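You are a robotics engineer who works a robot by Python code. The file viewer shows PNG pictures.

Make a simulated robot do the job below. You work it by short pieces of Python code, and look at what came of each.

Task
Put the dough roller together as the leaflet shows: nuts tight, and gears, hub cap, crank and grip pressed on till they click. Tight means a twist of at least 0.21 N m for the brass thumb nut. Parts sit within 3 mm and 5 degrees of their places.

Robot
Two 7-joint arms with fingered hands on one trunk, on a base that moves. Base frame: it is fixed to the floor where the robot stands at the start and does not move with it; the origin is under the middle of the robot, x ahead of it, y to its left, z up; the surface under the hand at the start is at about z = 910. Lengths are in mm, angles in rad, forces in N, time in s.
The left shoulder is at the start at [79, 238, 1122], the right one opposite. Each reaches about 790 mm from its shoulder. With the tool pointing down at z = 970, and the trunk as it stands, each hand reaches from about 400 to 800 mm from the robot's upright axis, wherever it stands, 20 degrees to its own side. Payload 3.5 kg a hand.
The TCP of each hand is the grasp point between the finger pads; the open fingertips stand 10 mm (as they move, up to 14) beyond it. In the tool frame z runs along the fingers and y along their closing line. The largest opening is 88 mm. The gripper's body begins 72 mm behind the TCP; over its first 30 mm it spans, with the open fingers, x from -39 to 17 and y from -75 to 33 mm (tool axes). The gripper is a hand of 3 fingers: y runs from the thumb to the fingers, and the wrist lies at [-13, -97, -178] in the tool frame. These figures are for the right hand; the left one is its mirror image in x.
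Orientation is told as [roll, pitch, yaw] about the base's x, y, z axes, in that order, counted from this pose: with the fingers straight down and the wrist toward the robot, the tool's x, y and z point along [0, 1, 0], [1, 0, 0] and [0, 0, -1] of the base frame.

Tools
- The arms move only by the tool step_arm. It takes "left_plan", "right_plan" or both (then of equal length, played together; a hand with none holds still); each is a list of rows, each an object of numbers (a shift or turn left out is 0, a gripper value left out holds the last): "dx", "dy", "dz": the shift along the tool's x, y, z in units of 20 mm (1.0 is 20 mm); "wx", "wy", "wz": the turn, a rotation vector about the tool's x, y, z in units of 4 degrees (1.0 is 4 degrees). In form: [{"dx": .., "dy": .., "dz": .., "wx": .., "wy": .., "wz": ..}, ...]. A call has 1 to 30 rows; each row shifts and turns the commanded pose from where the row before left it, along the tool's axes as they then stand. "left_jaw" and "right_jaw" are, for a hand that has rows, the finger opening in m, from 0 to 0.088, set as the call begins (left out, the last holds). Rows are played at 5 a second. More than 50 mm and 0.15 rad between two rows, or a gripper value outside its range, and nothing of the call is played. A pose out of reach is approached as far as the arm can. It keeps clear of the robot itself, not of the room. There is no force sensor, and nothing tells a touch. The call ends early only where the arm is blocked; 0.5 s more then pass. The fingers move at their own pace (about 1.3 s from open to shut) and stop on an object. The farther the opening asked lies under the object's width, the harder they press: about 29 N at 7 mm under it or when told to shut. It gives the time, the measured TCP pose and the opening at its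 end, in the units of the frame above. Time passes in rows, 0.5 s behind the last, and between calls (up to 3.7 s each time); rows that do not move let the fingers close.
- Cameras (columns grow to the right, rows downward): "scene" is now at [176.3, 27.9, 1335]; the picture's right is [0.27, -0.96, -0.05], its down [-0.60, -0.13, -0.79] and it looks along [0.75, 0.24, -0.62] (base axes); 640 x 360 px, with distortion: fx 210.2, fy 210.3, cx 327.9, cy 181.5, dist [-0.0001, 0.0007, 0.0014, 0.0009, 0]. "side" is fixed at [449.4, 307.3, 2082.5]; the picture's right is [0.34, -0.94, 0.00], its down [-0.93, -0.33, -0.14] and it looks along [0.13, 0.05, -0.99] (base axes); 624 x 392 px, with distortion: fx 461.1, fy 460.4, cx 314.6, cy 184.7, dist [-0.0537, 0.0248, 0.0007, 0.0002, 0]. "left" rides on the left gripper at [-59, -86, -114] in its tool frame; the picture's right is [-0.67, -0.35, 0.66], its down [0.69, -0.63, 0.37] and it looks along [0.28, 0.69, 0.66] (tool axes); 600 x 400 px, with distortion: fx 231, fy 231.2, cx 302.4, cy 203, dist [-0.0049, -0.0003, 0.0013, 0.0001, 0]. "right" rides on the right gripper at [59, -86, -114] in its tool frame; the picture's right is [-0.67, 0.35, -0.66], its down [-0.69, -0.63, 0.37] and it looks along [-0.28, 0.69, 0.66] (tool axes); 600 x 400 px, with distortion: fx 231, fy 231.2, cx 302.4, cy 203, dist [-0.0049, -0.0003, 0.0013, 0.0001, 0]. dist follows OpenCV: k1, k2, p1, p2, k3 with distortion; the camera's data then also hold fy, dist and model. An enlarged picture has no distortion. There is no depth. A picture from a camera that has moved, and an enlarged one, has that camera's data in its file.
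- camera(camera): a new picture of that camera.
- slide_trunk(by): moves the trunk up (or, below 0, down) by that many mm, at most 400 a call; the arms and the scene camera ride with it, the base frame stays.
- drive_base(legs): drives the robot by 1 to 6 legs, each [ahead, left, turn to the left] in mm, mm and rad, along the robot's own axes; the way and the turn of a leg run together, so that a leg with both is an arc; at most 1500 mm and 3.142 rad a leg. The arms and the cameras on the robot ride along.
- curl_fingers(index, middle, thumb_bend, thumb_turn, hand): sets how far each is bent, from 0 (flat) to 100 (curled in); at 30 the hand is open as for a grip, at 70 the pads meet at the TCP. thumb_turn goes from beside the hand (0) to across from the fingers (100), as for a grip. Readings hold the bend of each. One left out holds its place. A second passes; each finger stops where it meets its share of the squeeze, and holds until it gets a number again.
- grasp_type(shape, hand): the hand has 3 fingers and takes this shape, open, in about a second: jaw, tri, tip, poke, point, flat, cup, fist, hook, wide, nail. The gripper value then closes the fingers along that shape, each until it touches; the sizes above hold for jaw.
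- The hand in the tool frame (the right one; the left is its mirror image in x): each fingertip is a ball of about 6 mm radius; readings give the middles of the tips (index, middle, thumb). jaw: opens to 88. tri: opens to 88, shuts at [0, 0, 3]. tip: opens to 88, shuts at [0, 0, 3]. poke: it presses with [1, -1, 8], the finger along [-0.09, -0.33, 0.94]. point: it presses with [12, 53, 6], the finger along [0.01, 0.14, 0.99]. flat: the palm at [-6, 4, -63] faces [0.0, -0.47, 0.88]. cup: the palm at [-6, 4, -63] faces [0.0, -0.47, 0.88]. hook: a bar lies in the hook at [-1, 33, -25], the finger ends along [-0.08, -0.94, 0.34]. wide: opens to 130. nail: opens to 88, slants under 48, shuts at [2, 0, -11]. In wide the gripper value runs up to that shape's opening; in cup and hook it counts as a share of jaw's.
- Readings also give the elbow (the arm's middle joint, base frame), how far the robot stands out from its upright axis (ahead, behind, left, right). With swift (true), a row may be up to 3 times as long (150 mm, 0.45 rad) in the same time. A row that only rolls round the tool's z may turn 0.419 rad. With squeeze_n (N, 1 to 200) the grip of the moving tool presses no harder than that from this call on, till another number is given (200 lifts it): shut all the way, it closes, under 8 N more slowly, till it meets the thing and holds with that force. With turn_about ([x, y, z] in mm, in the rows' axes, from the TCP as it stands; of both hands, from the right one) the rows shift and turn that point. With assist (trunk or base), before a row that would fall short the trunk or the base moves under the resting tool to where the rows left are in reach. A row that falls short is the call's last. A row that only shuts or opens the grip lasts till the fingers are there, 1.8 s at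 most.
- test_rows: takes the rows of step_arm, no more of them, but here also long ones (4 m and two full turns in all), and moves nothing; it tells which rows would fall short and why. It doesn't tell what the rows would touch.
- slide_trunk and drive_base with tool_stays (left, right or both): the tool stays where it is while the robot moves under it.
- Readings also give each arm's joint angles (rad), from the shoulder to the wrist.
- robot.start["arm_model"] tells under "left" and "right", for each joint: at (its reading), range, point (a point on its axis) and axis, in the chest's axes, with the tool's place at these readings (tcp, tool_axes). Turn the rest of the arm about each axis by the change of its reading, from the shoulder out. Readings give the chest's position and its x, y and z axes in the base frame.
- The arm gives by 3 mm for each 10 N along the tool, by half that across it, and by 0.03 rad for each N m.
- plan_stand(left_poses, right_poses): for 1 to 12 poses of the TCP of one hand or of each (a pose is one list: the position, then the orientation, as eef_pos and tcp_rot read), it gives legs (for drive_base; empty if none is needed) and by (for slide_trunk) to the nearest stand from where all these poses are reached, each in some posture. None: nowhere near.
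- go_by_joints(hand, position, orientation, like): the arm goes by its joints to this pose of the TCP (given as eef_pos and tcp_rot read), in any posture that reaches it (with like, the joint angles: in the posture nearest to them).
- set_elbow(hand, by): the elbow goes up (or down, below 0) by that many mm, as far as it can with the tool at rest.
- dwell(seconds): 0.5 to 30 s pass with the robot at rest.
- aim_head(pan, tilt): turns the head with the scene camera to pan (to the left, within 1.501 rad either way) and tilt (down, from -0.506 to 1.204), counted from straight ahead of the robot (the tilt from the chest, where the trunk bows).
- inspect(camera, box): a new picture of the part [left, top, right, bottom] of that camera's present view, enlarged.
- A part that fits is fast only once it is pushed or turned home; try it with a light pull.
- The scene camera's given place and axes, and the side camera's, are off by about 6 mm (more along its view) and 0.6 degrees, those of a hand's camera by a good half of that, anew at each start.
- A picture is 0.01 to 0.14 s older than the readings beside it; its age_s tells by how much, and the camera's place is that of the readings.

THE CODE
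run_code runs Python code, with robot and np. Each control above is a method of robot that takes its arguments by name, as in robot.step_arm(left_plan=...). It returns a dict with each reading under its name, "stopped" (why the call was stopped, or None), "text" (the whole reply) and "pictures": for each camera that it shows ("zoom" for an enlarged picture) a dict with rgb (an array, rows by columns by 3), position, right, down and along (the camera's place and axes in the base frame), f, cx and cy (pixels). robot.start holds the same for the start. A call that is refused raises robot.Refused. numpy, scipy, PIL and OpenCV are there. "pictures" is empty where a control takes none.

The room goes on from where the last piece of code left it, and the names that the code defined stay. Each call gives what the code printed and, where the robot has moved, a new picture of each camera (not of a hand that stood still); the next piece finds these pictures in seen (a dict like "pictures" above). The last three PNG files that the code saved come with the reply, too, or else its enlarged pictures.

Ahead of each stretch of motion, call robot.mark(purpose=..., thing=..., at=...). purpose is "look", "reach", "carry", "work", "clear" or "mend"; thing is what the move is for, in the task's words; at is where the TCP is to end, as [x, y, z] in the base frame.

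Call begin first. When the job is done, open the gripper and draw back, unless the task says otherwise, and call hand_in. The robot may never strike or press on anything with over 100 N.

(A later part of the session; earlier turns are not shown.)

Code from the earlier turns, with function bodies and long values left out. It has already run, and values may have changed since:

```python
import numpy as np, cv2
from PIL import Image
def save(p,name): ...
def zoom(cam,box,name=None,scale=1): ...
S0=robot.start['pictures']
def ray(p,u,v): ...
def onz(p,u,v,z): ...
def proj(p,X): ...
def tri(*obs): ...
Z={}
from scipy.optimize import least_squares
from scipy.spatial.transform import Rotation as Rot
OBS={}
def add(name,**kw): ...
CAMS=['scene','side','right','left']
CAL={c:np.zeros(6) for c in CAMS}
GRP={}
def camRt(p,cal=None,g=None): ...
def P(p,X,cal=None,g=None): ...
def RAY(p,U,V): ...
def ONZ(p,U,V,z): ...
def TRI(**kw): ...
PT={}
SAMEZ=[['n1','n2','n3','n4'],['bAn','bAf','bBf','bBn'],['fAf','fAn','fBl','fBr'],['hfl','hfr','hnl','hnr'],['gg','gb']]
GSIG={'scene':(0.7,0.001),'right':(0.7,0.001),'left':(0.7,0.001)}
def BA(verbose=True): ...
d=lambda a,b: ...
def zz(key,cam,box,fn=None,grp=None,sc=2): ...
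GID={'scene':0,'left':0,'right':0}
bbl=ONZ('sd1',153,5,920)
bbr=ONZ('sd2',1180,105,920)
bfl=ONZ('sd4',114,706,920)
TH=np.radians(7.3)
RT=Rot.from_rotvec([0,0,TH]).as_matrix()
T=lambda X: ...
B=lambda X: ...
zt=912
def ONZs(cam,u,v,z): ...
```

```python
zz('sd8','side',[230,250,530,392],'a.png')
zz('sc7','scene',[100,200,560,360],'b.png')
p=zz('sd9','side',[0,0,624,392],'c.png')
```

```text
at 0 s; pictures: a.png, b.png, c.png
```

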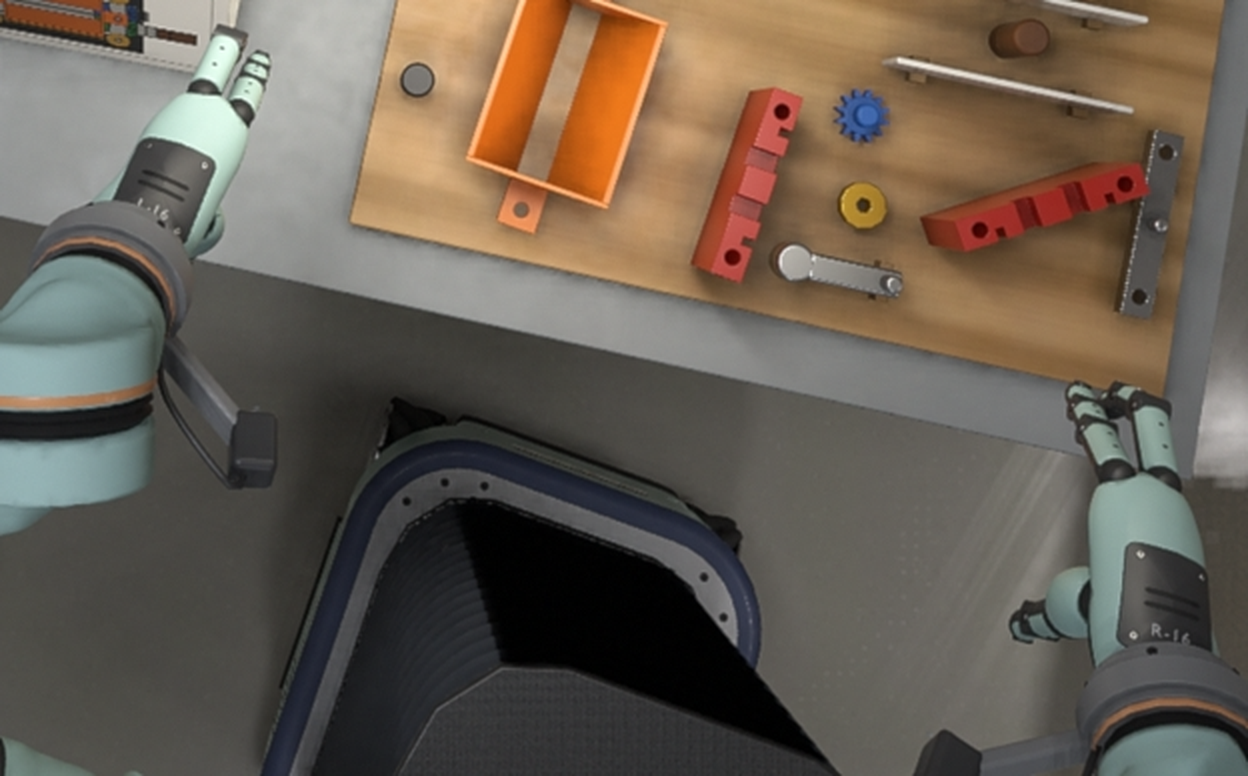

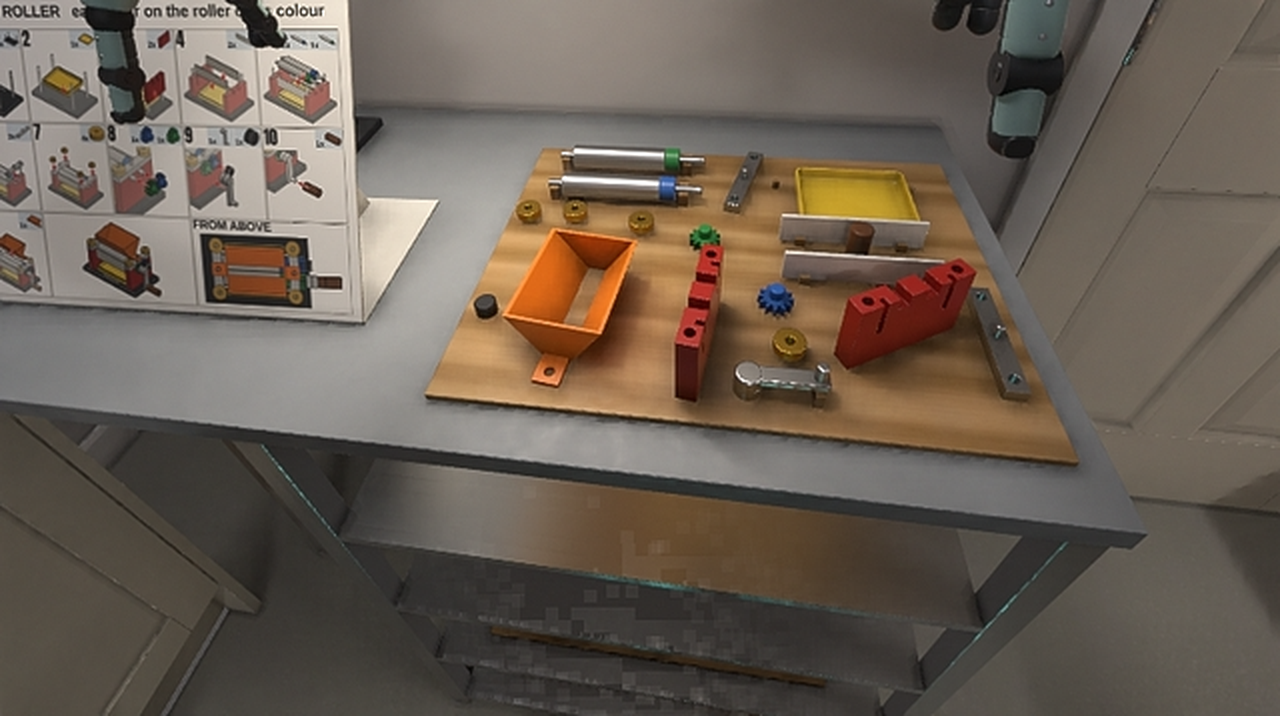

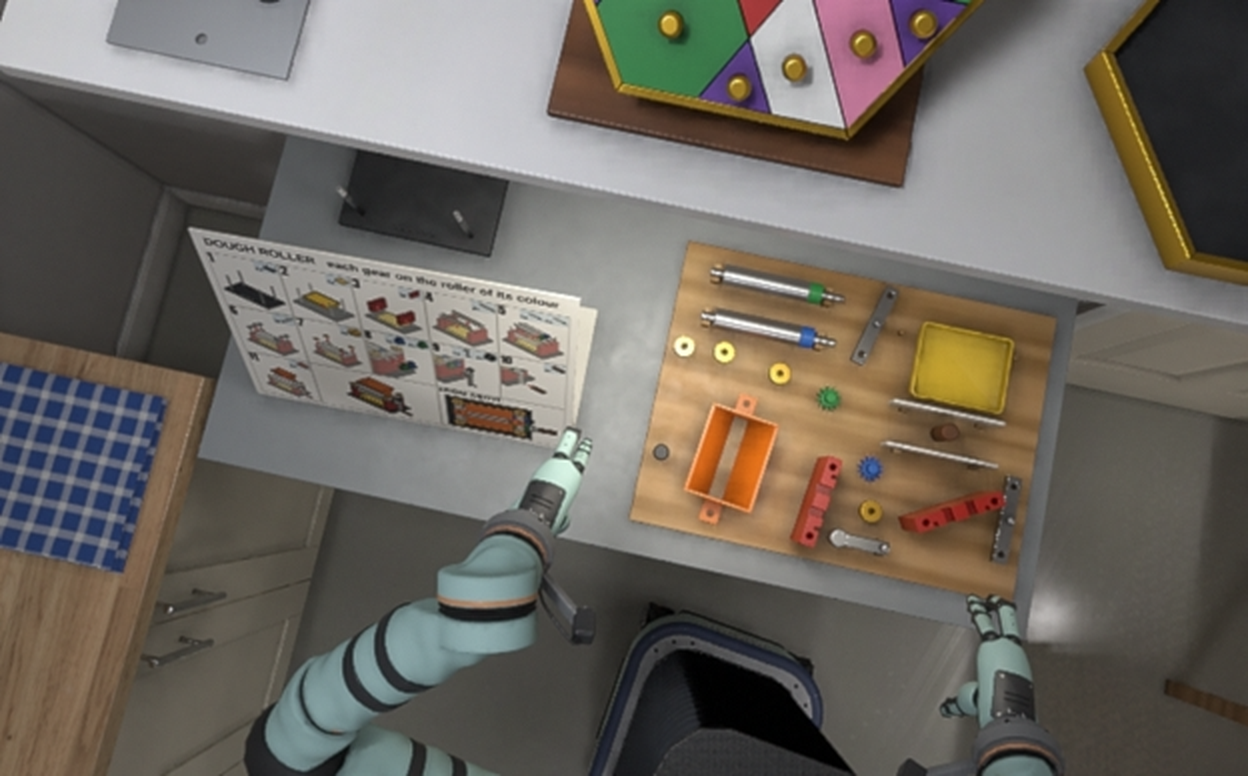

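```python
AM=robot.start['arm_model']
R0=np.array([[0,1,0],[1,0,0],[0,0,-1.]]).T
def rpy2R(r): return Rot.from_euler('xyz',r).as_matrix()@R0
def R2rpy(R): return Rot.from_matrix(R@R0.T).as_euler('xyz')
def orth(R):
    u,_,vt=np.linalg.svd(np.array(R,float)); return u@vt
def rod(a,t):
    K=np.array([[0,-a[2],a[1]],[a[2],0,-a[0]],[-a[1],a[0],0]]); return np.eye(3)+np.sin(t)*K+(1-np.cos(t))*K@K
KM={h:dict(at=np.array(AM[h]['at']),pt=np.array(AM[h]['point']),ax=np.array([np.array(a)/np.linalg.norm(a) for a in AM[h]['axis']]),rng=np.array(AM[h]['range']),tcp=np.array(AM[h]['tcp']),R=orth(np.array(AM[h]['tool_axes']).T)) for h in AM}
def FK(h,q):
    m=KM[h];R=np.eye(3);t=np.zeros(3);ps=[];axs=[]
    for i in range(7):
        ps.append(R@m['pt'][i]+t); axs.append(R@m['ax'][i])
        Ri=rod(m['ax'][i],q[i]-m['at'][i]); t=t+R@(m['pt'][i]-Ri@m['pt'][i]); R=R@Ri
    return R@m['tcp']+t,R@m['R'],np.array(ps),np.array(axs)
def IK(h,p,R,q0,it=60,null=None):
    q=np.array(q0,float);m=KM[h]
    for _ in range(it):
        x,Rx,ps,ax=FK(h,q)
        e=np.r_[(p-x)/200,Rot.from_matrix(R@Rx.T).as_rotvec()]
        if np.linalg.norm(e)<1e-3 and null is None: break
        J=np.r_[np.cross(ax,x-ps).T/200,ax.T]
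        Jp=J.T@np.linalg.inv(J@J.T+1e-3*np.eye(6)); dq=Jp@e
        if null is not None: dq+= (np.eye(7)-np.linalg.pinv(J)@J)@(null(q))
        dq*=min(1,0.4/(np.abs(dq).max()+1e-9))
        q=np.clip(q+dq,m['rng'][:,0]+.03,m['rng'][:,1]-.03)
    x,Rx,ps,ax=FK(h,q)
    return q,np.linalg.norm(np.r_[(p-x)/200,Rot.from_matrix(R@Rx.T).as_rotvec()])
for h in KM:
    m=KM[h]; print(h,[(m['R'].T@(m['pt'][i]-m['tcp'])).round(0) for i in (4,5,6)],(m['R'].T@m['ax'][6]).round(2).tolist())
    print(np.linalg.norm(m['pt'][3]-m['pt'][1]),np.linalg.norm(m['pt'][5]-m['pt'][3]))
    q=m['at'].copy();q[3]=0.05; ps=FK(h,q)[2]; print('max',np.linalg.norm(ps[5]-ps[1]))
    for a in (0.2,0.3,0.5,0.8,1.0):
        q[3]=a; ps=FK(h,q)[2]; print(a,np.linalg.norm(ps[5]-ps[1]).round(),end='; ')
    print()
def TR(phi=0,tilt=0,pitch=0):
    "right/left tool rotation in TABLE axes: fingers down, yaw phi (deg, ccw); tilt about tool y, pitch about tool x"
    return Rot.from_euler('z',phi,degrees=True).as_matrix()@R0@Rot.from_euler('y',tilt,degrees=True).as_matrix()@Rot.from_euler('x',pitch,degrees=True).as_matrix()
def pose(pT,RTab): return list(B(pT))+list(R2rpy(RT@RTab))
print(TR(0,55)[:,2].round(2).tolist())
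print(robot.plan_stand(right_poses=[pose([805,530,985],TR(0,55)),pose([805,280,985],TR(0,55))])['text'])
print(robot.plan_stand(right_poses=[pose([849,427,1015],TR(a)) for a in (30,60,100)]+[pose([761,427,1015],TR(a)) for a in (70,100,140)])['text'])
```

```text
left [array([ 121., -229.,  -86.]), array([  13.,  -97., -178.]), array([  13.,  -64., -134.])] [0.0, -0.6, -0.8]
302.49633055625645 287.33071537863816
max 588.2389916083536
0.2 590.0; 0.3 589.0; 0.5 583.0; 0.8 563.0; 1.0 543.0; 
right [array([-206., -114., -160.]), array([ -13.,  -97., -178.]), array([ -13.,  -64., -134.])] [0.0, 0.6, 0.8]
302.52305697252234 287.30160110935685
max 588.2515945991618
0.2 590.0; 0.3 589.0; 0.5 583.0; 0.8 563.0; 1.0 543.0; 
[0.0, 0.82, -0.57]
legs: [[75.0, 450.0, 0.0], [0.0, 0.0, 0.262]]
by: -100.0
legs: [[75.0, 525.0, 0.0], [0.0, 0.0, 1.047]]
by: 0.0
at 0 s; pictures: scene, side
```

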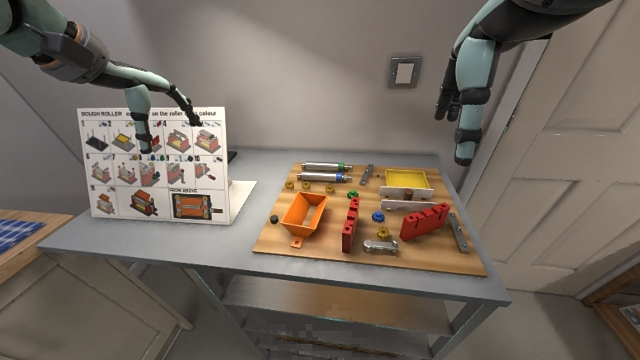

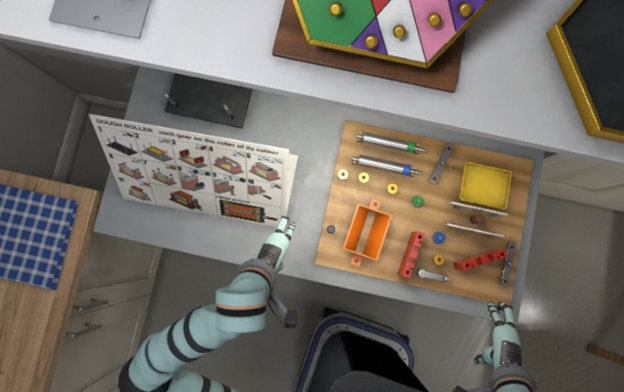

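```python
for z in (30,100,200,300):
    print(z,[ONZ('sd8',*uv,z).round(0)[:2] for uv in [(392,400),(738,520),(600,455),(310,590),(455,430),(760,630)]])
# table legs/shelves from the scene camera: assume vertical legs; try depths
for uv in [(890,700),(975,625),(1050,545),(470,680),(345,535),(265,445),(1105,548)]:
    o,d=RAY('sc7',*uv); o=T(o); d=T(d)
    print(uv,[ (o+d*(u-o[0])/d[0]).round(0)[1:] for u in (410,430,450,470)])
print('counter edge',[T(ONZ('sd9',*uv,900)).round(0) for uv in [(213,378),(100,775)]], 'counter foot',T(ONZ('sd9',335,490,0)),T(ONZ('sd9',280,700,0)), T(ONZ('sc7',260,610,0)))
```

```text
30 [array([210., 185.]), array([ 215., -199.]), array([230., -41.]), array([ -2., 201.]), array([203., 112.]), array([ 118., -254.])]
100 [array([218., 189.]), array([ 223., -181.]), array([237., -29.]), array([ 14., 205.]), array([211., 118.]), array([ 129., -235.])]
200 [array([230., 195.]), array([ 235., -156.]), array([248., -12.]), array([ 36., 210.]), array([224., 128.]), array([ 145., -208.])]
300 [array([242., 201.]), array([ 246., -132.]), array([259.,   5.]), array([ 58., 216.]), array([236., 138.]), array([ 161., -180.])]
(890, 700) [array([-231.,  397.]), array([-253.,  314.]), array([-274.,  231.]), array([-296.,  148.])]
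(975, 625) [array([-248.,  673.]), array([-271.,  615.]), array([-294.,  556.]), array([-317.,  498.])]
(1050, 545) [array([-249.,  849.]), array([-273.,  806.]), array([-296.,  763.]), array([-319.,  720.])]
(470, 680) [array([370., 144.]), array([401.,  39.]), array([432., -66.]), array([ 464., -171.])]
(345, 535) [array([389., 680.]), array([422., 622.]), array([456., 564.]), array([489., 506.])]
(265, 445) [array([398., 860.]), array([432., 818.]), array([466., 776.]), array([500., 734.])]
(1105, 548) [array([-285.,  855.]), array([-311.,  812.]), array([-337.,  770.]), array([-364.,  727.])]
counter edge [array([504., 829., 900.]), array([-15., 832., 900.])] counter foot [324.7 922.    0. ] [-155.5  924.6    0. ] [490.2 875.4  -0. ]
at 0 s; pictures: none, as the robot has not moved
```

```python
CH0=np.array(robot.start['chest position']); CR0=orth(np.array(robot.start['chest axes']).T)
def chestT(u,v,psi,dz=0):
    Rz=Rot.from_euler('z',psi,degrees=True).as_matrix()
    return np.array([u,v,0])+Rz@np.array([24,0,1121+dz]),Rz@Rot.from_euler('y',10,degrees=True).as_matrix()
LF0=np.array([512,340,912.]);LFa=np.array([149,3,263.]);LFb=np.array([-13,419,0.])
def dleaf(X):
    X=np.atleast_2d(X)-LF0
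    a=np.clip(X@LFa/(LFa@LFa),0,1);b=np.clip(X@LFb/(LFb@LFb),0,1)
    return np.linalg.norm(X-a[:,None]*LFa-b[:,None]*LFb,axis=1)
HS=np.array([[-13,-97,-178,50],[-13,-64,-134,44],[59,-86,-114,27],[25,-75,-125,15],[-11,-45,-100,32],[-11,-10,-85,30],[-11,15,-72,25],[0,-40,-55,18],[0,25,-30,16],[0,-25,-20,12]],float)
def hand_sph(h,p,R):
    S=HS.copy()
    if h=='left': S[:,0]*=-1
    return p+S[:,:3]@R.T,S[:,3]
def clear_hand(h,p,R):
    X,r=hand_sph(h,p,R); return min((dleaf(X)-r).min(),(923-X[:,0]-r).min())
def clear_arm(sh,el,wr):
    t=np.linspace(0,1,12)[:,None]
    X=np.r_[sh+(el-sh)*t,el+(wr-el)*t]; r=np.r_[[50]*12,np.linspace(48,36,12)]
    return min((dleaf(X)-r).min(),(923-X[:,0]-r).min(),np.where(X[:,0]>350,X[:,2]-r-950,999).min())
def swiv(h,st,p,R,angs=(0,20,40,60,80)):
    "clearance for elbow swivel: 0 = elbow outward level, 90 = up"
    c,Rc=st; sh=c+Rc@np.array([52,236 if h=='left' else -236,15]); wr=p+R@np.array([13 if h=='left' else -13,-97,-178])
    D=np.linalg.norm(wr-sh)
    if D>578 or D<215: return D,[-99]*len(angs)
    n=(wr-sh)/D; a=(302.5**2-287.3**2+D*D)/(2*D); rr=np.sqrt(302.5**2-a*a)
    o=np.cross(n,[0,0,1]); o/=np.linalg.norm(o); up=np.cross(o,n)
    if h=='left': o=-o
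    return D,[min(clear_hand(h,p,R),clear_arm(sh,sh+a*n+rr*(o*np.cos(np.radians(s))+up*np.sin(np.radians(s))),wr)) for s in angs]
def nutrange(st,uc,vc,pitch=0):
    out=[]
    for du,dv in [(-44,75),(44,75),(-44,-75),(44,-75)]:
        ok=[a for a in range(-90,200,5) if max(swiv('right',st,np.array([uc+du,vc+dv,1015.]),TR(a,0,pitch),(20,45))[1])>12]
        out.append((min(ok),max(ok),len(ok)*5) if ok else None)
    return out
for psi,u,v,dz in [(0,165,330,0),(15,140,330,0),(30,118,300,0),(30,118,380,0),(45,112,300,0),(45,112,380,0),(60,125,280,0),(60,125,350,0),(45,112,380,130),(60,125,350,130),(60,125,420,200)]:
    st=chestT(u,v,psi,dz)
    print(psi,u,v,dz,'sh',(st[0]+st[1]@[52,-236,15]).round(0),nutrange(st,805,352))
    print('     drag',[ (round(D),round(max(c))) for D,c in [swiv('right',st,np.array([805,530,985.]),TR(0,t)) for t in (45,60,75)]],'tray',round(swiv('right',st,np.array([735,-195,935.]),TR(90))[0]), 'pitch',nutrange(st,805,352,-12)[:2])
```

```text
0 165 330 0 sh [ 243.   94. 1127.] [(75, 85, 15), None, (-10, 110, 110), (-40, 55, 100)]
     drag [(555, -3), (544, 24), (544, 33)] tray 636 pitch [(70, 90, 25), (30, 45, 20)]
15 140 330 0 sh [ 276.  122. 1127.] [(75, 110, 40), (25, 55, 35), (-90, 135, 140), (-65, 80, 150)]
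     drag [(511, 9), (502, 35), (502, 33)] tray 628 pitch [(70, 110, 45), (25, 70, 50)]
30 118 300 0 sh [ 303.  135. 1127.] [(75, 125, 55), (10, 75, 70), (-90, 170, 185), (-75, 85, 165)]
     drag [(482, 16), (472, 41), (473, 33)] tray 616 pitch [(70, 120, 55), (25, 85, 65)]
30 118 380 0 sh [ 303.  215. 1127.] [(75, 145, 75), (-5, 85, 95), (-90, 195, 210), (-75, 85, 165)]
     drag [(444, 13), (438, 37), (442, 33)] tray 674 pitch [(70, 130, 65), (25, 85, 65)]
45 112 300 0 sh [ 334.  188. 1127.] [(75, 165, 95), (-35, 85, 125), (-90, 195, 215), (-75, 85, 165)]
     drag [(428, 22), (421, 45), (424, 33)] tray 634 pitch [(70, 130, 65), (20, 85, 70)]
45 112 380 0 sh [ 334.  268. 1127.] [(-90, 170, 120), (-70, 85, 160), (-90, 195, 215), (-75, 85, 165)]
     drag [(396, 15), (393, 38), (399, 33)] tray 697 pitch [(70, 130, 65), (25, 85, 65)]
60 125 280 0 sh [ 368.  229. 1127.] [(-90, 195, 150), (-75, 85, 165), (-90, 195, 215), (-75, 85, 165)]
     drag [(379, 26), (373, 47), (378, 33)] tray 645 pitch [(70, 130, 65), (-55, 85, 85)]
60 125 350 0 sh [ 368.  299. 1127.] [(-90, 195, 150), (-75, 85, 165), (-90, 195, 215), (-75, 85, 165)]
     drag [(354, 18), (353, 41), (361, 33)] tray 703 pitch [(-90, 130, 75), (-75, 85, 105)]
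45 112 380 130 sh [ 334.  268. 1257.] [(-90, 195, 150), (-75, 85, 165), (-90, 195, 215), (-75, 85, 165)]
     drag [(424, 5), (433, 27), (452, 33)] tray 711 pitch [(-90, 130, 80), (-75, 85, 135)]
60 125 350 130 sh [ 368.  299. 1257.] [(-90, 195, 150), (-75, 85, 165), (-90, 195, 215), (-75, 85, 165)]
     drag [(385, 8), (397, 30), (419, 33)] tray 717 pitch [(-90, 130, 80), (-75, 85, 140)]
60 125 420 200 sh [ 368.  369. 1327.] [(-90, 195, 150), (-75, 85, 165), (-90, 195, 215), (-75, 85, 165)]
     drag [(408, -3), (430, 10), (459, 25)] tray 792 pitch [(-90, 130, 80), (-75, 85, 140)]
at 0 s; pictures: none, as the robot has not moved
```

```python
ST=dict(robot.start)
def upd(r):
    for k,v in r.items():
        if k not in('pictures','text'): ST[k]=v
    return r
def arc_to(u,v,psi):
    x,y,h=ST['robot x, y, heading']; g=B([u,v,0])[:2]; th=np.radians(psi)+TH-h
    d=np.array([[np.cos(h),np.sin(h)],[-np.sin(h),np.cos(h)]])@(g-[x,y])
    V=np.eye(2) if abs(th)<1e-4 else np.array([[np.sin(th),np.cos(th)-1],[1-np.cos(th),np.sin(th)]])/th
    a=np.linalg.solve(V,d); return [float(a[0]),float(a[1]),float(th)]
leg=arc_to(105,230,45);print(leg)
robot.mark(purpose='reach',thing='base',at=[float(x) for x in B([805,530,985])])
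r=upd(robot.drive_base(legs=[leg]));print(r['stopped'])
r=upd(robot.aim_head(pan=-0.9,tilt=0.25));print(r['text'])
print(T(list(ST['robot x, y, heading'][:2])+[0]))
```

```text
[177.02390065081696, 188.79699261886236, 0.9148071987930344]
None
t: 5.0
left_eef_pos: [24.6, 805.7, 1196.4]
left_tcp_rot: [-0.003, 0.002, 0.921]
left_gripper_width: 87.7
left_shape: jaw
left_bend: [30.0, 30.0, 30.0, 97.0]
left_fingertips: [[-4.5, 49.4, 2.3], [9.3, 49.3, 2.6], [0.6, -50.8, 1.4]]
left_joint angles: [1.023, 1.864, -0.138, 1.939, 2.363, -1.868, 1.187]
left_elbow: [-274.5, 652.2, 1225.8]
right_eef_pos: [331.7, 550.5, 1240.2]
right_tcp_rot: [-0.004, 0.003, 0.924]
right_gripper_width: 87.6
right_shape: jaw
right_bend: [30.0, 30.0, 30.0, 97.0]
right_fingertips: [[4.5, 48.1, 1.3], [-8.2, 49.3, 3.0], [0.2, -50.1, 0.8]]
right_joint angles: [2.534, 0.96, -1.398, 1.847, -1.965, 1.939, -2.33]
right_elbow: [481.3, 257.8, 1371.4]
trunk travel left (down, up): [-200.0, 255.0]
robot x, y, heading: [65.5, 244.3, 0.925]
stands out: [486.0, 265.0, 591.0, 374.0]
chest position: [80.6, 264.8, 1121.6]
chest axes: [[0.5943, 0.7853, -0.1734], [-0.7975, 0.6033, -0.0012], [0.1037, 0.139, 0.9849]]
head pan, tilt: [-0.901, 0.25]
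[ 96. 234.   0.]
at 5 s; pictures: scene, right, left, side
```

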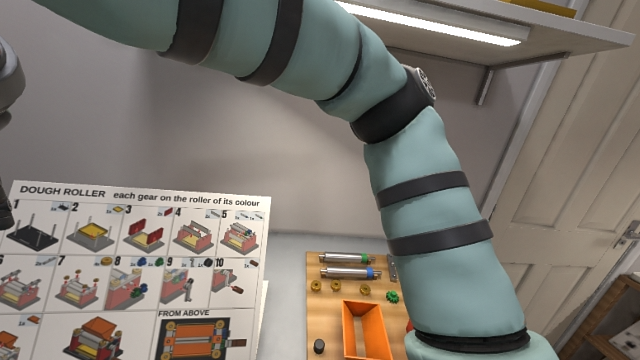

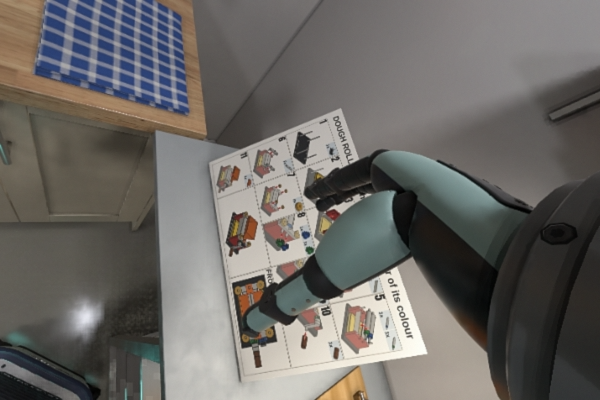

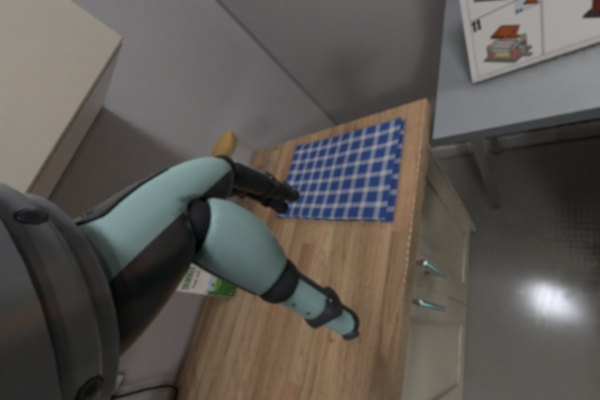

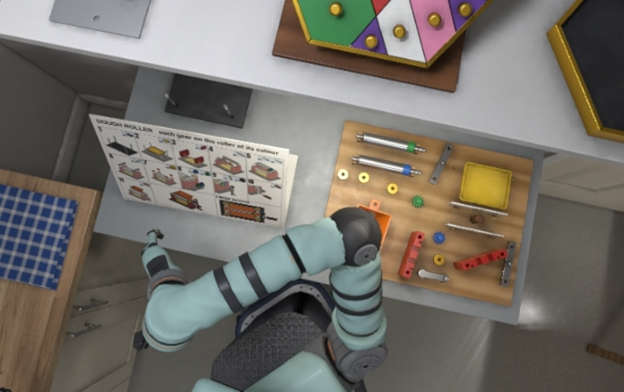

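```python
from PIL import ImageDraw
def show(k,pts=None,fn='a.png',lines=None,r=5,col=(255,0,255)):
    p=Z[k]; s=p['sc']; im=Image.fromarray(p['rgb']); im=im.resize((int(im.width*s),int(im.height*s)),Image.LANCZOS); d=ImageDraw.Draw(im)
    if pts is not None:
        it=pts.items() if isinstance(pts,dict) else [('',x) for x in pts]
        for n,X in it:
            R,t=camRt(p)
            if (np.array(X)-t)@R[:,2]<=0: continue
            u,v=P(p,np.array(X,float)); d.line([u-r,v,u+r,v],fill=col); d.line([u,v-r,u,v+r],fill=col)
            if n: d.text((u+6,v+4),n,fill=(255,255,0))
    if lines is not None:
        for L in lines:
            uv=P(p,np.array(L,float)); d.line([tuple(x) for x in uv],fill=(0,255,255))
    im.save(fn)
GID['scene']=1
zz('sc8','scene',[290,240,420,360]); show('sc8',PT,'a.png')
for n in ['n1','n2','n3','cap','gg','hfl','hfr']: print(n,P(Z['sc8'],PT[n]))
zz('sc9','scene',[340,0,640,130],'b.png')
```

```text
n1 [409.3 263. ]
n2 [528.9 259.4]
n3 [703.7 285.6]
cap [428.1 617. ]
gg [872.4 311.9]
hfl [559.3 350.7]
hfr [786.6 377.2]
at 5 s; pictures: a.png, b.png
```

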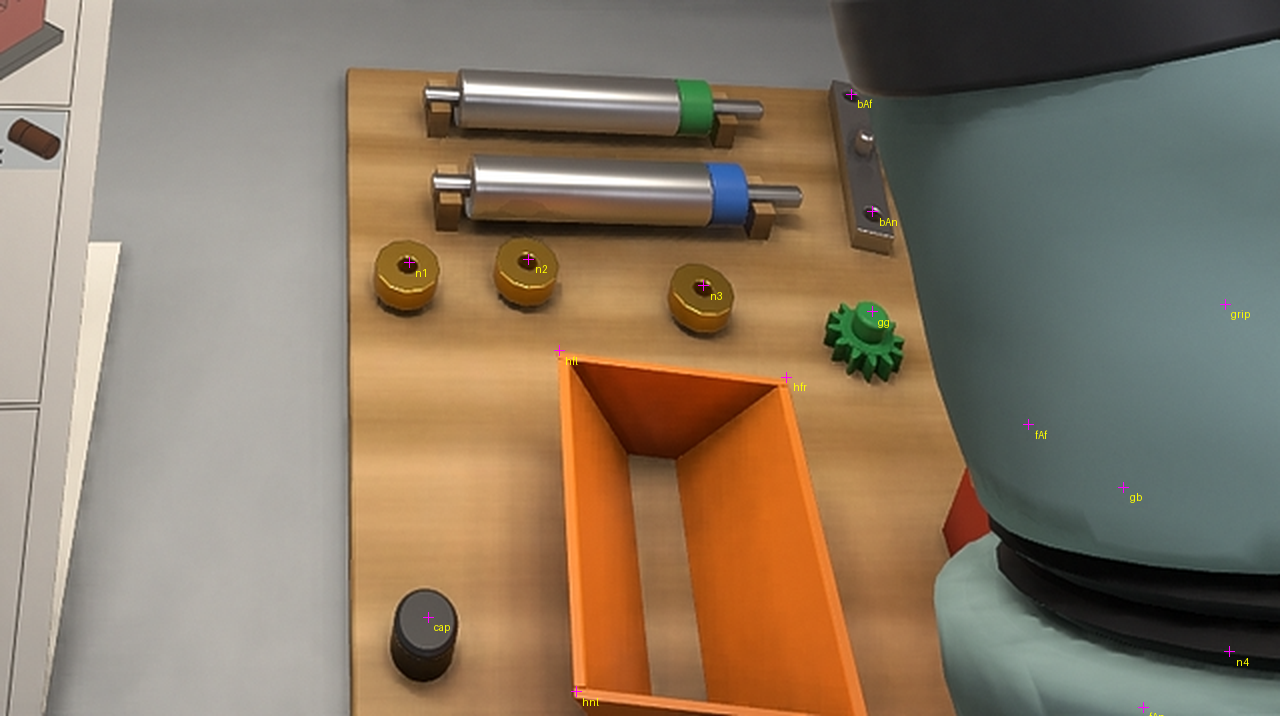

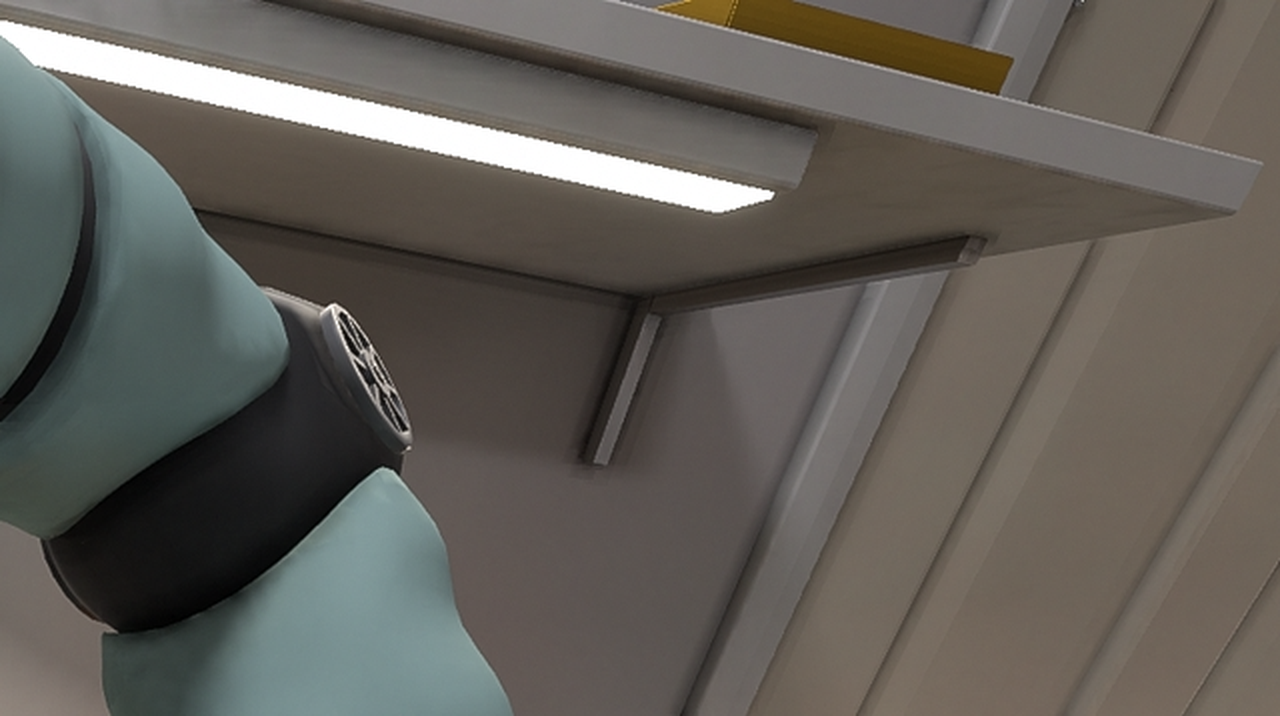

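```python
o,d=RAY('sc9',400,252);o=T(o);d=T(d);X=o+d*(923-o[0])/d[0];print('shelf back',X)
print('shelf front',T(ONZ('sc9',1235,212,X[2])),'lamp',T(ONZ('sc9',775,195,X[2]-25)),T(ONZ('sc9',720,213,X[2]-25)))
add('n1',sc8=(408,263));add('n2',sc8=(527,261));add('n3',sc8=(703,288));add('cap',sc8=(426,619));add('gg',sc8=(872,314));add('hfl',sc8=(559,357));add('hfr',sc8=(787,383));add('bAn',sc8=(872,213));add('bAf',sc8=(851,96))
from scipy.spatial.transform import Slerp
def meas(h='right'):
    return T(ST[h+'_eef_pos']),RT.T@rpy2R(ST[h+'_tcp_rot'])
CMD={h:meas(h) for h in ('right','left')}
def rowsfrom(p0,Rc,poses):
    rows=[];p=p0.copy();R=Rc.copy()
    for p1,R1 in poses:
        d=R.T@(p1-p)/20; w=np.degrees(Rot.from_matrix(R.T@R1).as_rotvec())/4
        rows.append(dict(dx=float(d[0]),dy=float(d[1]),dz=float(d[2]),wx=float(w[0]),wy=float(w[1]),wz=float(w[2]))); p=p1;R=R1
    return rows
def interp(p0,Rc,wps,v=35,w=0.12,blend=0,ease=True):
    "wps: list of (p,R) in table axes; returns poses, one a row; corners rounded by blend mm"
    ps=[np.array(p0,float)]+[np.array(p,float) for p,_ in wps]; Rs=[Rc]+[R for _,R in wps]
    dp=[ps[0]];dR=[Rs[0]];s=[0]
    for i in range(1,len(ps)):
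        L=np.linalg.norm(ps[i]-ps[i-1]); rv=Rot.from_matrix(Rs[i-1].T@Rs[i]).as_rotvec()
        c=max(L/v,np.linalg.norm(rv)/w,1e-6); n=max(2,int(c*10))
        for k in range(1,n+1):
            dp.append(ps[i-1]+(ps[i]-ps[i-1])*k/n); dR.append(Rs[i-1]@Rot.from_rotvec(rv*k/n).as_matrix()); s.append(s[-1]+c/n)
    s=np.array(s);dp=np.array(dp);sl=Slerp(s,Rot.from_matrix(np.array(dR)))
    Ttot=s[-1]; n=max(1,int(np.ceil(Ttot+(1.0 if ease and Ttot>2 else 0)-1e-6)))
    if ease and n>=4:
        wt=np.ones(n);wt[0]=wt[-1]=0.5; ts=np.cumsum(wt)/wt.sum()*Ttot
    else: ts=np.arange(1,n+1)/n*Ttot
    ts=np.minimum(ts,Ttot); out=[]
    for t in ts:
        hw=min(blend/v,t,Ttot-t); tt=np.linspace(t-hw,t+hw,9)
        out.append((np.array([np.interp(tt,s,dp[:,j]).mean() for j in range(3)]),sl([t]).as_matrix()[0]))
    return out
def errs(h='right'):
    p,R=meas(h); pc,Rc=CMD[h]; return p-pc,np.degrees(Rot.from_matrix(R@Rc.T).as_rotvec())
def rep(h='right'):
    e,w=errs(h); print(f"t={ST['t']:.1f}",h,'tcp',meas(h)[0],'err',e,np.round(w,2).tolist(),'w',ST[h+'_gripper_width'],'elb',T(ST[h+'_elbow']).round(0),'q',np.round(ST[h+'_joint angles'],2).tolist(),'stopped',ST['stopped'])
def play(poses,h='right',jaw=None,quiet=False,**kw):
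    for i in range(0,len(poses),30):
        ch=poses[i:i+30]; a={h+'_plan':rowsfrom(*CMD[h],ch)}
        if jaw is not None and i==0: a[h+'_jaw']=jaw/1000
        r=upd(robot.step_arm(**a,**kw)); CMD[h]=ch[-1]; GID[h]+=1; GID['scene']+=1
        if r['stopped']:
            print('STOPPED',r['text']); rep(h); raise RuntimeError('stopped')
    if not quiet: rep(h)
    return r
def go(wps,h='right',jaw=None,v=35,w=0.12,blend=0,hold=0,quiet=False,**kw):
    poses=interp(*CMD[h],wps,v,w,blend); poses+= [poses[-1]]*hold
    return play(poses,h,jaw,quiet,**kw)
def test(wps,h='right',**kw):
    poses=interp(*CMD[h],wps,v=100,w=0.3,ease=False)
    r=robot.test_rows(**{h+'_plan':rowsfrom(*CMD[h],poses[:30])}); print(len(poses),r['text']); 
    print('hand clearance',min(clear_hand(h,p,R) for p,R in interp(*CMD[h],wps,**kw)))
def mark(purpose,thing,at): robot.mark(purpose=purpose,thing=thing,at=[round(float(x),1) for x in B(at)])
print(CMD['right'][0],ST['right_elbow'])
wp=[([560,280,1200],TR(25,20)),([790,290,1080],TR(0,55))]
test(wp+[([805,400,1010],TR(0,60)),([805,535,982],TR(0,60))],blend=60)
```

```text
shelf back [ 923.   -57.8 1538.5]
shelf front [ 645.8 -270.1 1538.5] lamp [ 655.7  -67.2 1513.5] [ 683.7  -70.4 1513.5]
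[ 399.   503.9 1240.2] [481.3, 257.8, 1371.4]
9 every row is in reach
right fingertips at the last pose, as now bent (base frame): [[779.0, 642.0, 986.0], [781.0, 636.0, 973.0], [681.0, 626.0, 982.0]]
hand clearance 44.273014036314464
at 5 s; pictures: scene, side
```

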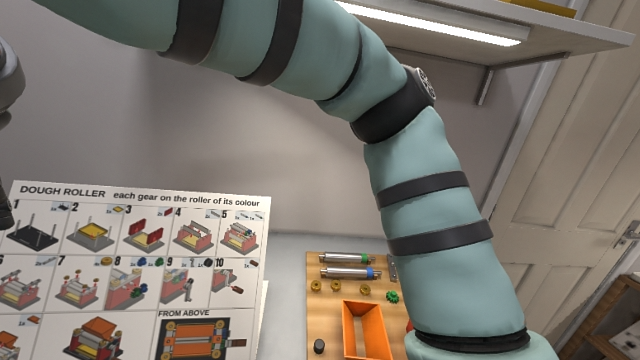

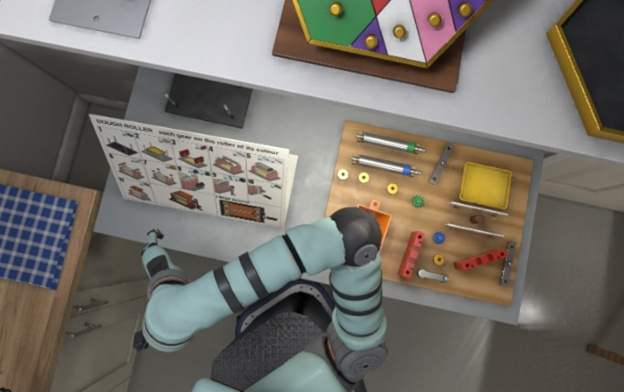

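```python
mark('reach','base',[805,535,982])
r=upd(robot.grasp_type(shape='wide',hand='right'));print(ST['right_fingertips'],ST['right_bend'],ST['right_gripper_width'])
r=upd(robot.aim_head(pan=-0.85,tilt=0.55))
go([([560,280,1200],TR(25,20)),([790,290,1080],TR(0,55)),([805,370,1025],TR(0,60))],blend=60,jaw=124)
print(ST['right_fingertips'],ST['chest position'])
```

```text
[[5.1, 68.5, -9.2], [-9.1, 69.9, -10.9], [-0.6, -69.8, -12.3]] [12.0, 16.0, 0.0, 100.0] 119.6
t=12.4 right tcp [ 805.2  370.6 1024.1] err [ 0.2  0.6 -0.9] [-0.3, 0.34, 0.09] w 124.1 elb [ 573.  -24. 1209.] q [1.64, 1.8, -1.76, 1.88, -2.88, 0.31, -0.45] stopped None
[[5.1, 68.3, -9.7], [-10.0, 68.1, -8.7], [-0.3, -68.6, -9.6]] [80.9, 264.0, 1120.2]
at 12 s; pictures: scene, right, side
```

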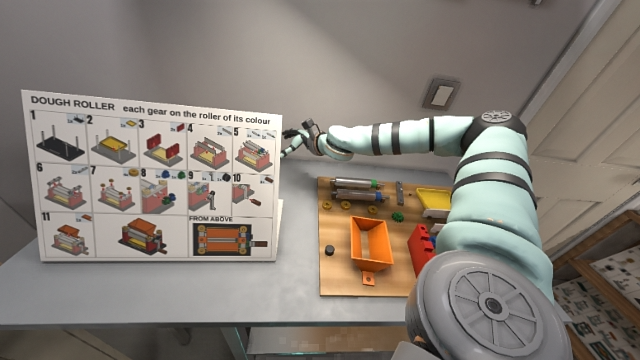

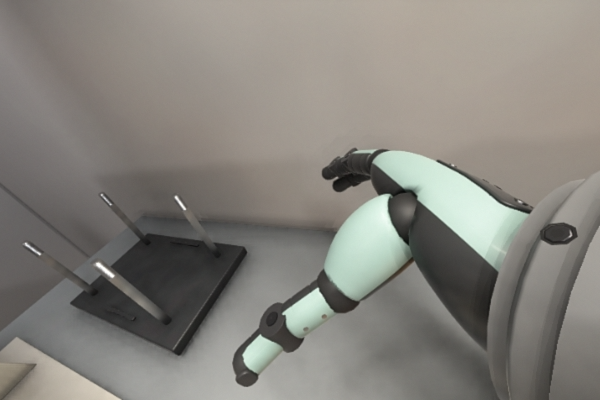

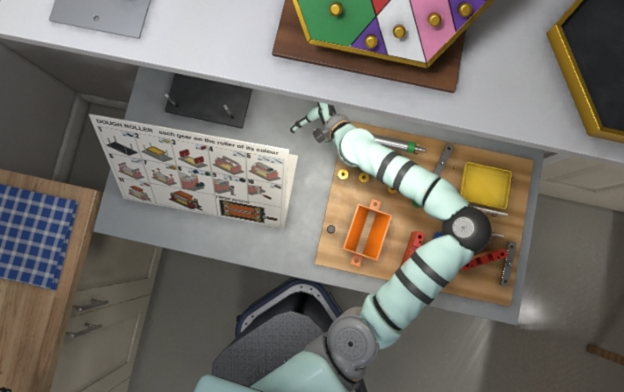

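```python
zz('r4','right',[5,175,305,375]); 
stT={'sFL':[761.5,680.5,1025],'sFR':[760.8,530,1025],'sRL':[849,680.3,1025],'sRR':[848.6,530,1025],'cFR':[741.6,500.4,924],'cFL':[742.2,708.5,924],'cRR':[869.5,500.1,924]}
show('r4',{k:B(v) for k,v in stT.items()},'a.png')
zz('sd10','side',[270,80,390,155],'b.png')
```

```text
at 12 s; pictures: a.png, b.png
```

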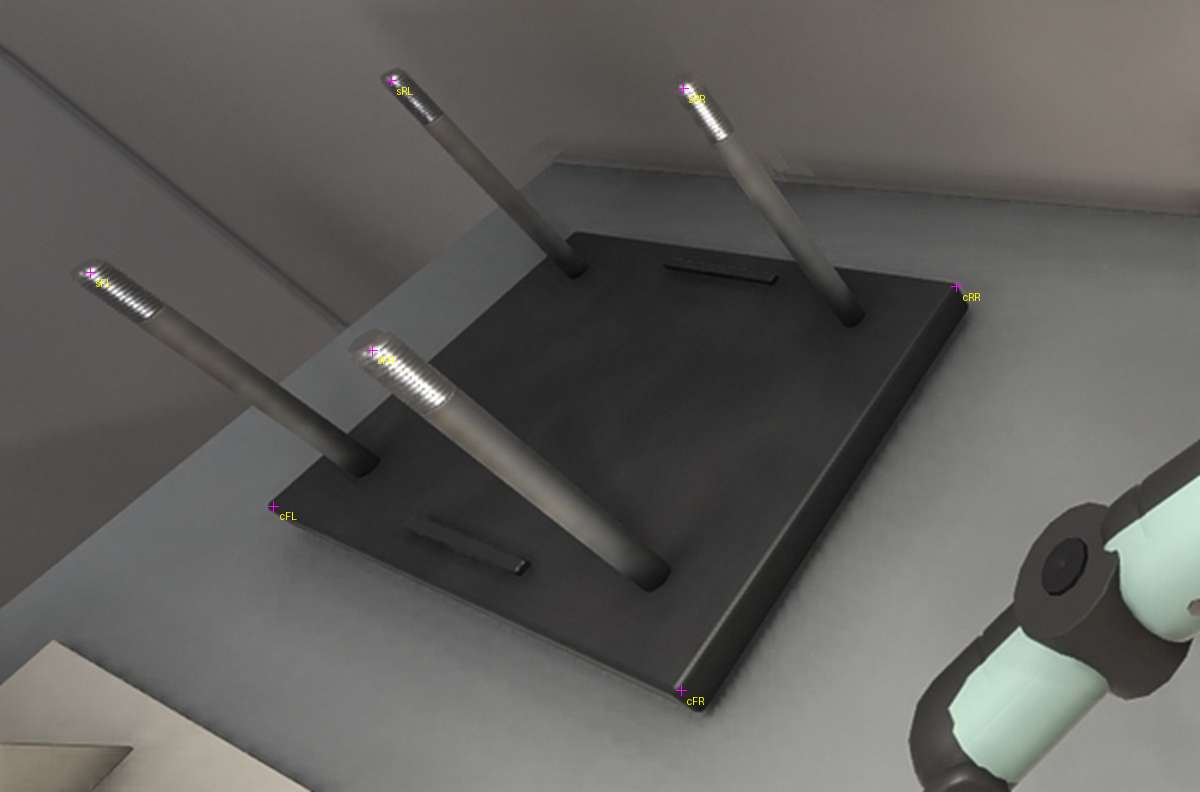

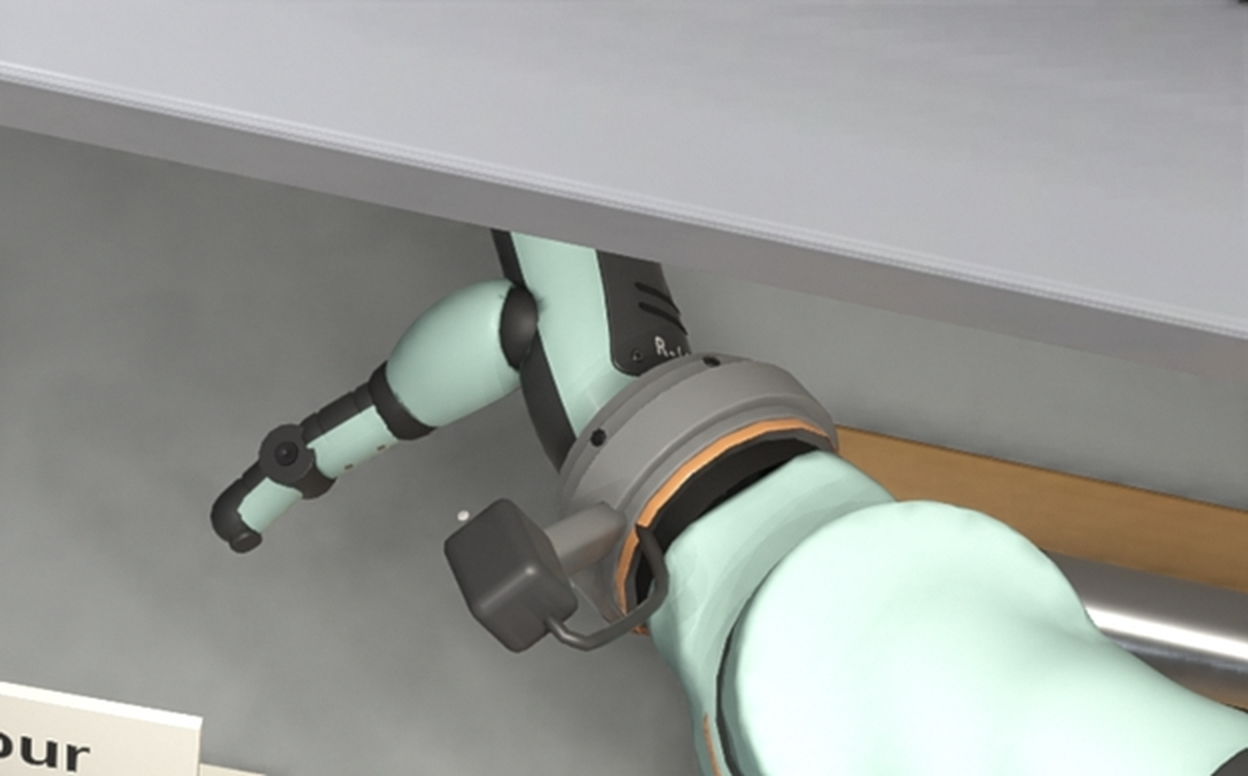

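```python
go([([805,470,975],TR(0,60)),([805,533,965],TR(0,60))],blend=30,v=28)
go([CMD['right']],jaw=60,hold=2)
print(ST['right_fingertips'],ST['right_bend'])
zz('sd11','side',[200,70,320,145],'a.png'); zz('r5','right',[100,100,450,400],'b.png')
```

```text
t=14.5 right tcp [805.6 534.2 962.8] err [ 0.6  1.2 -2.2] [-0.36, 0.34, 0.09] w 124.1 elb [ 623.  101. 1102.] q [1.22, 1.23, -1.16, 1.54, -2.87, 0.62, -0.83] stopped None
t=16.1 right tcp [808.3 531.2 961.8] err [ 3.3 -1.8 -3.2] [-0.13, 0.11, -0.31] w 93.6 elb [ 627.  100. 1100.] q [1.21, 1.23, -1.16, 1.54, -2.87, 0.63, -0.82] stopped None
[[5.1, 50.9, 2.0], [-8.7, 49.8, 2.9], [-0.2, -56.7, -2.1]] [29.0, 30.0, 3.0, 97.0]
at 16 s; pictures: scene, right, side, a.png, b.png
```

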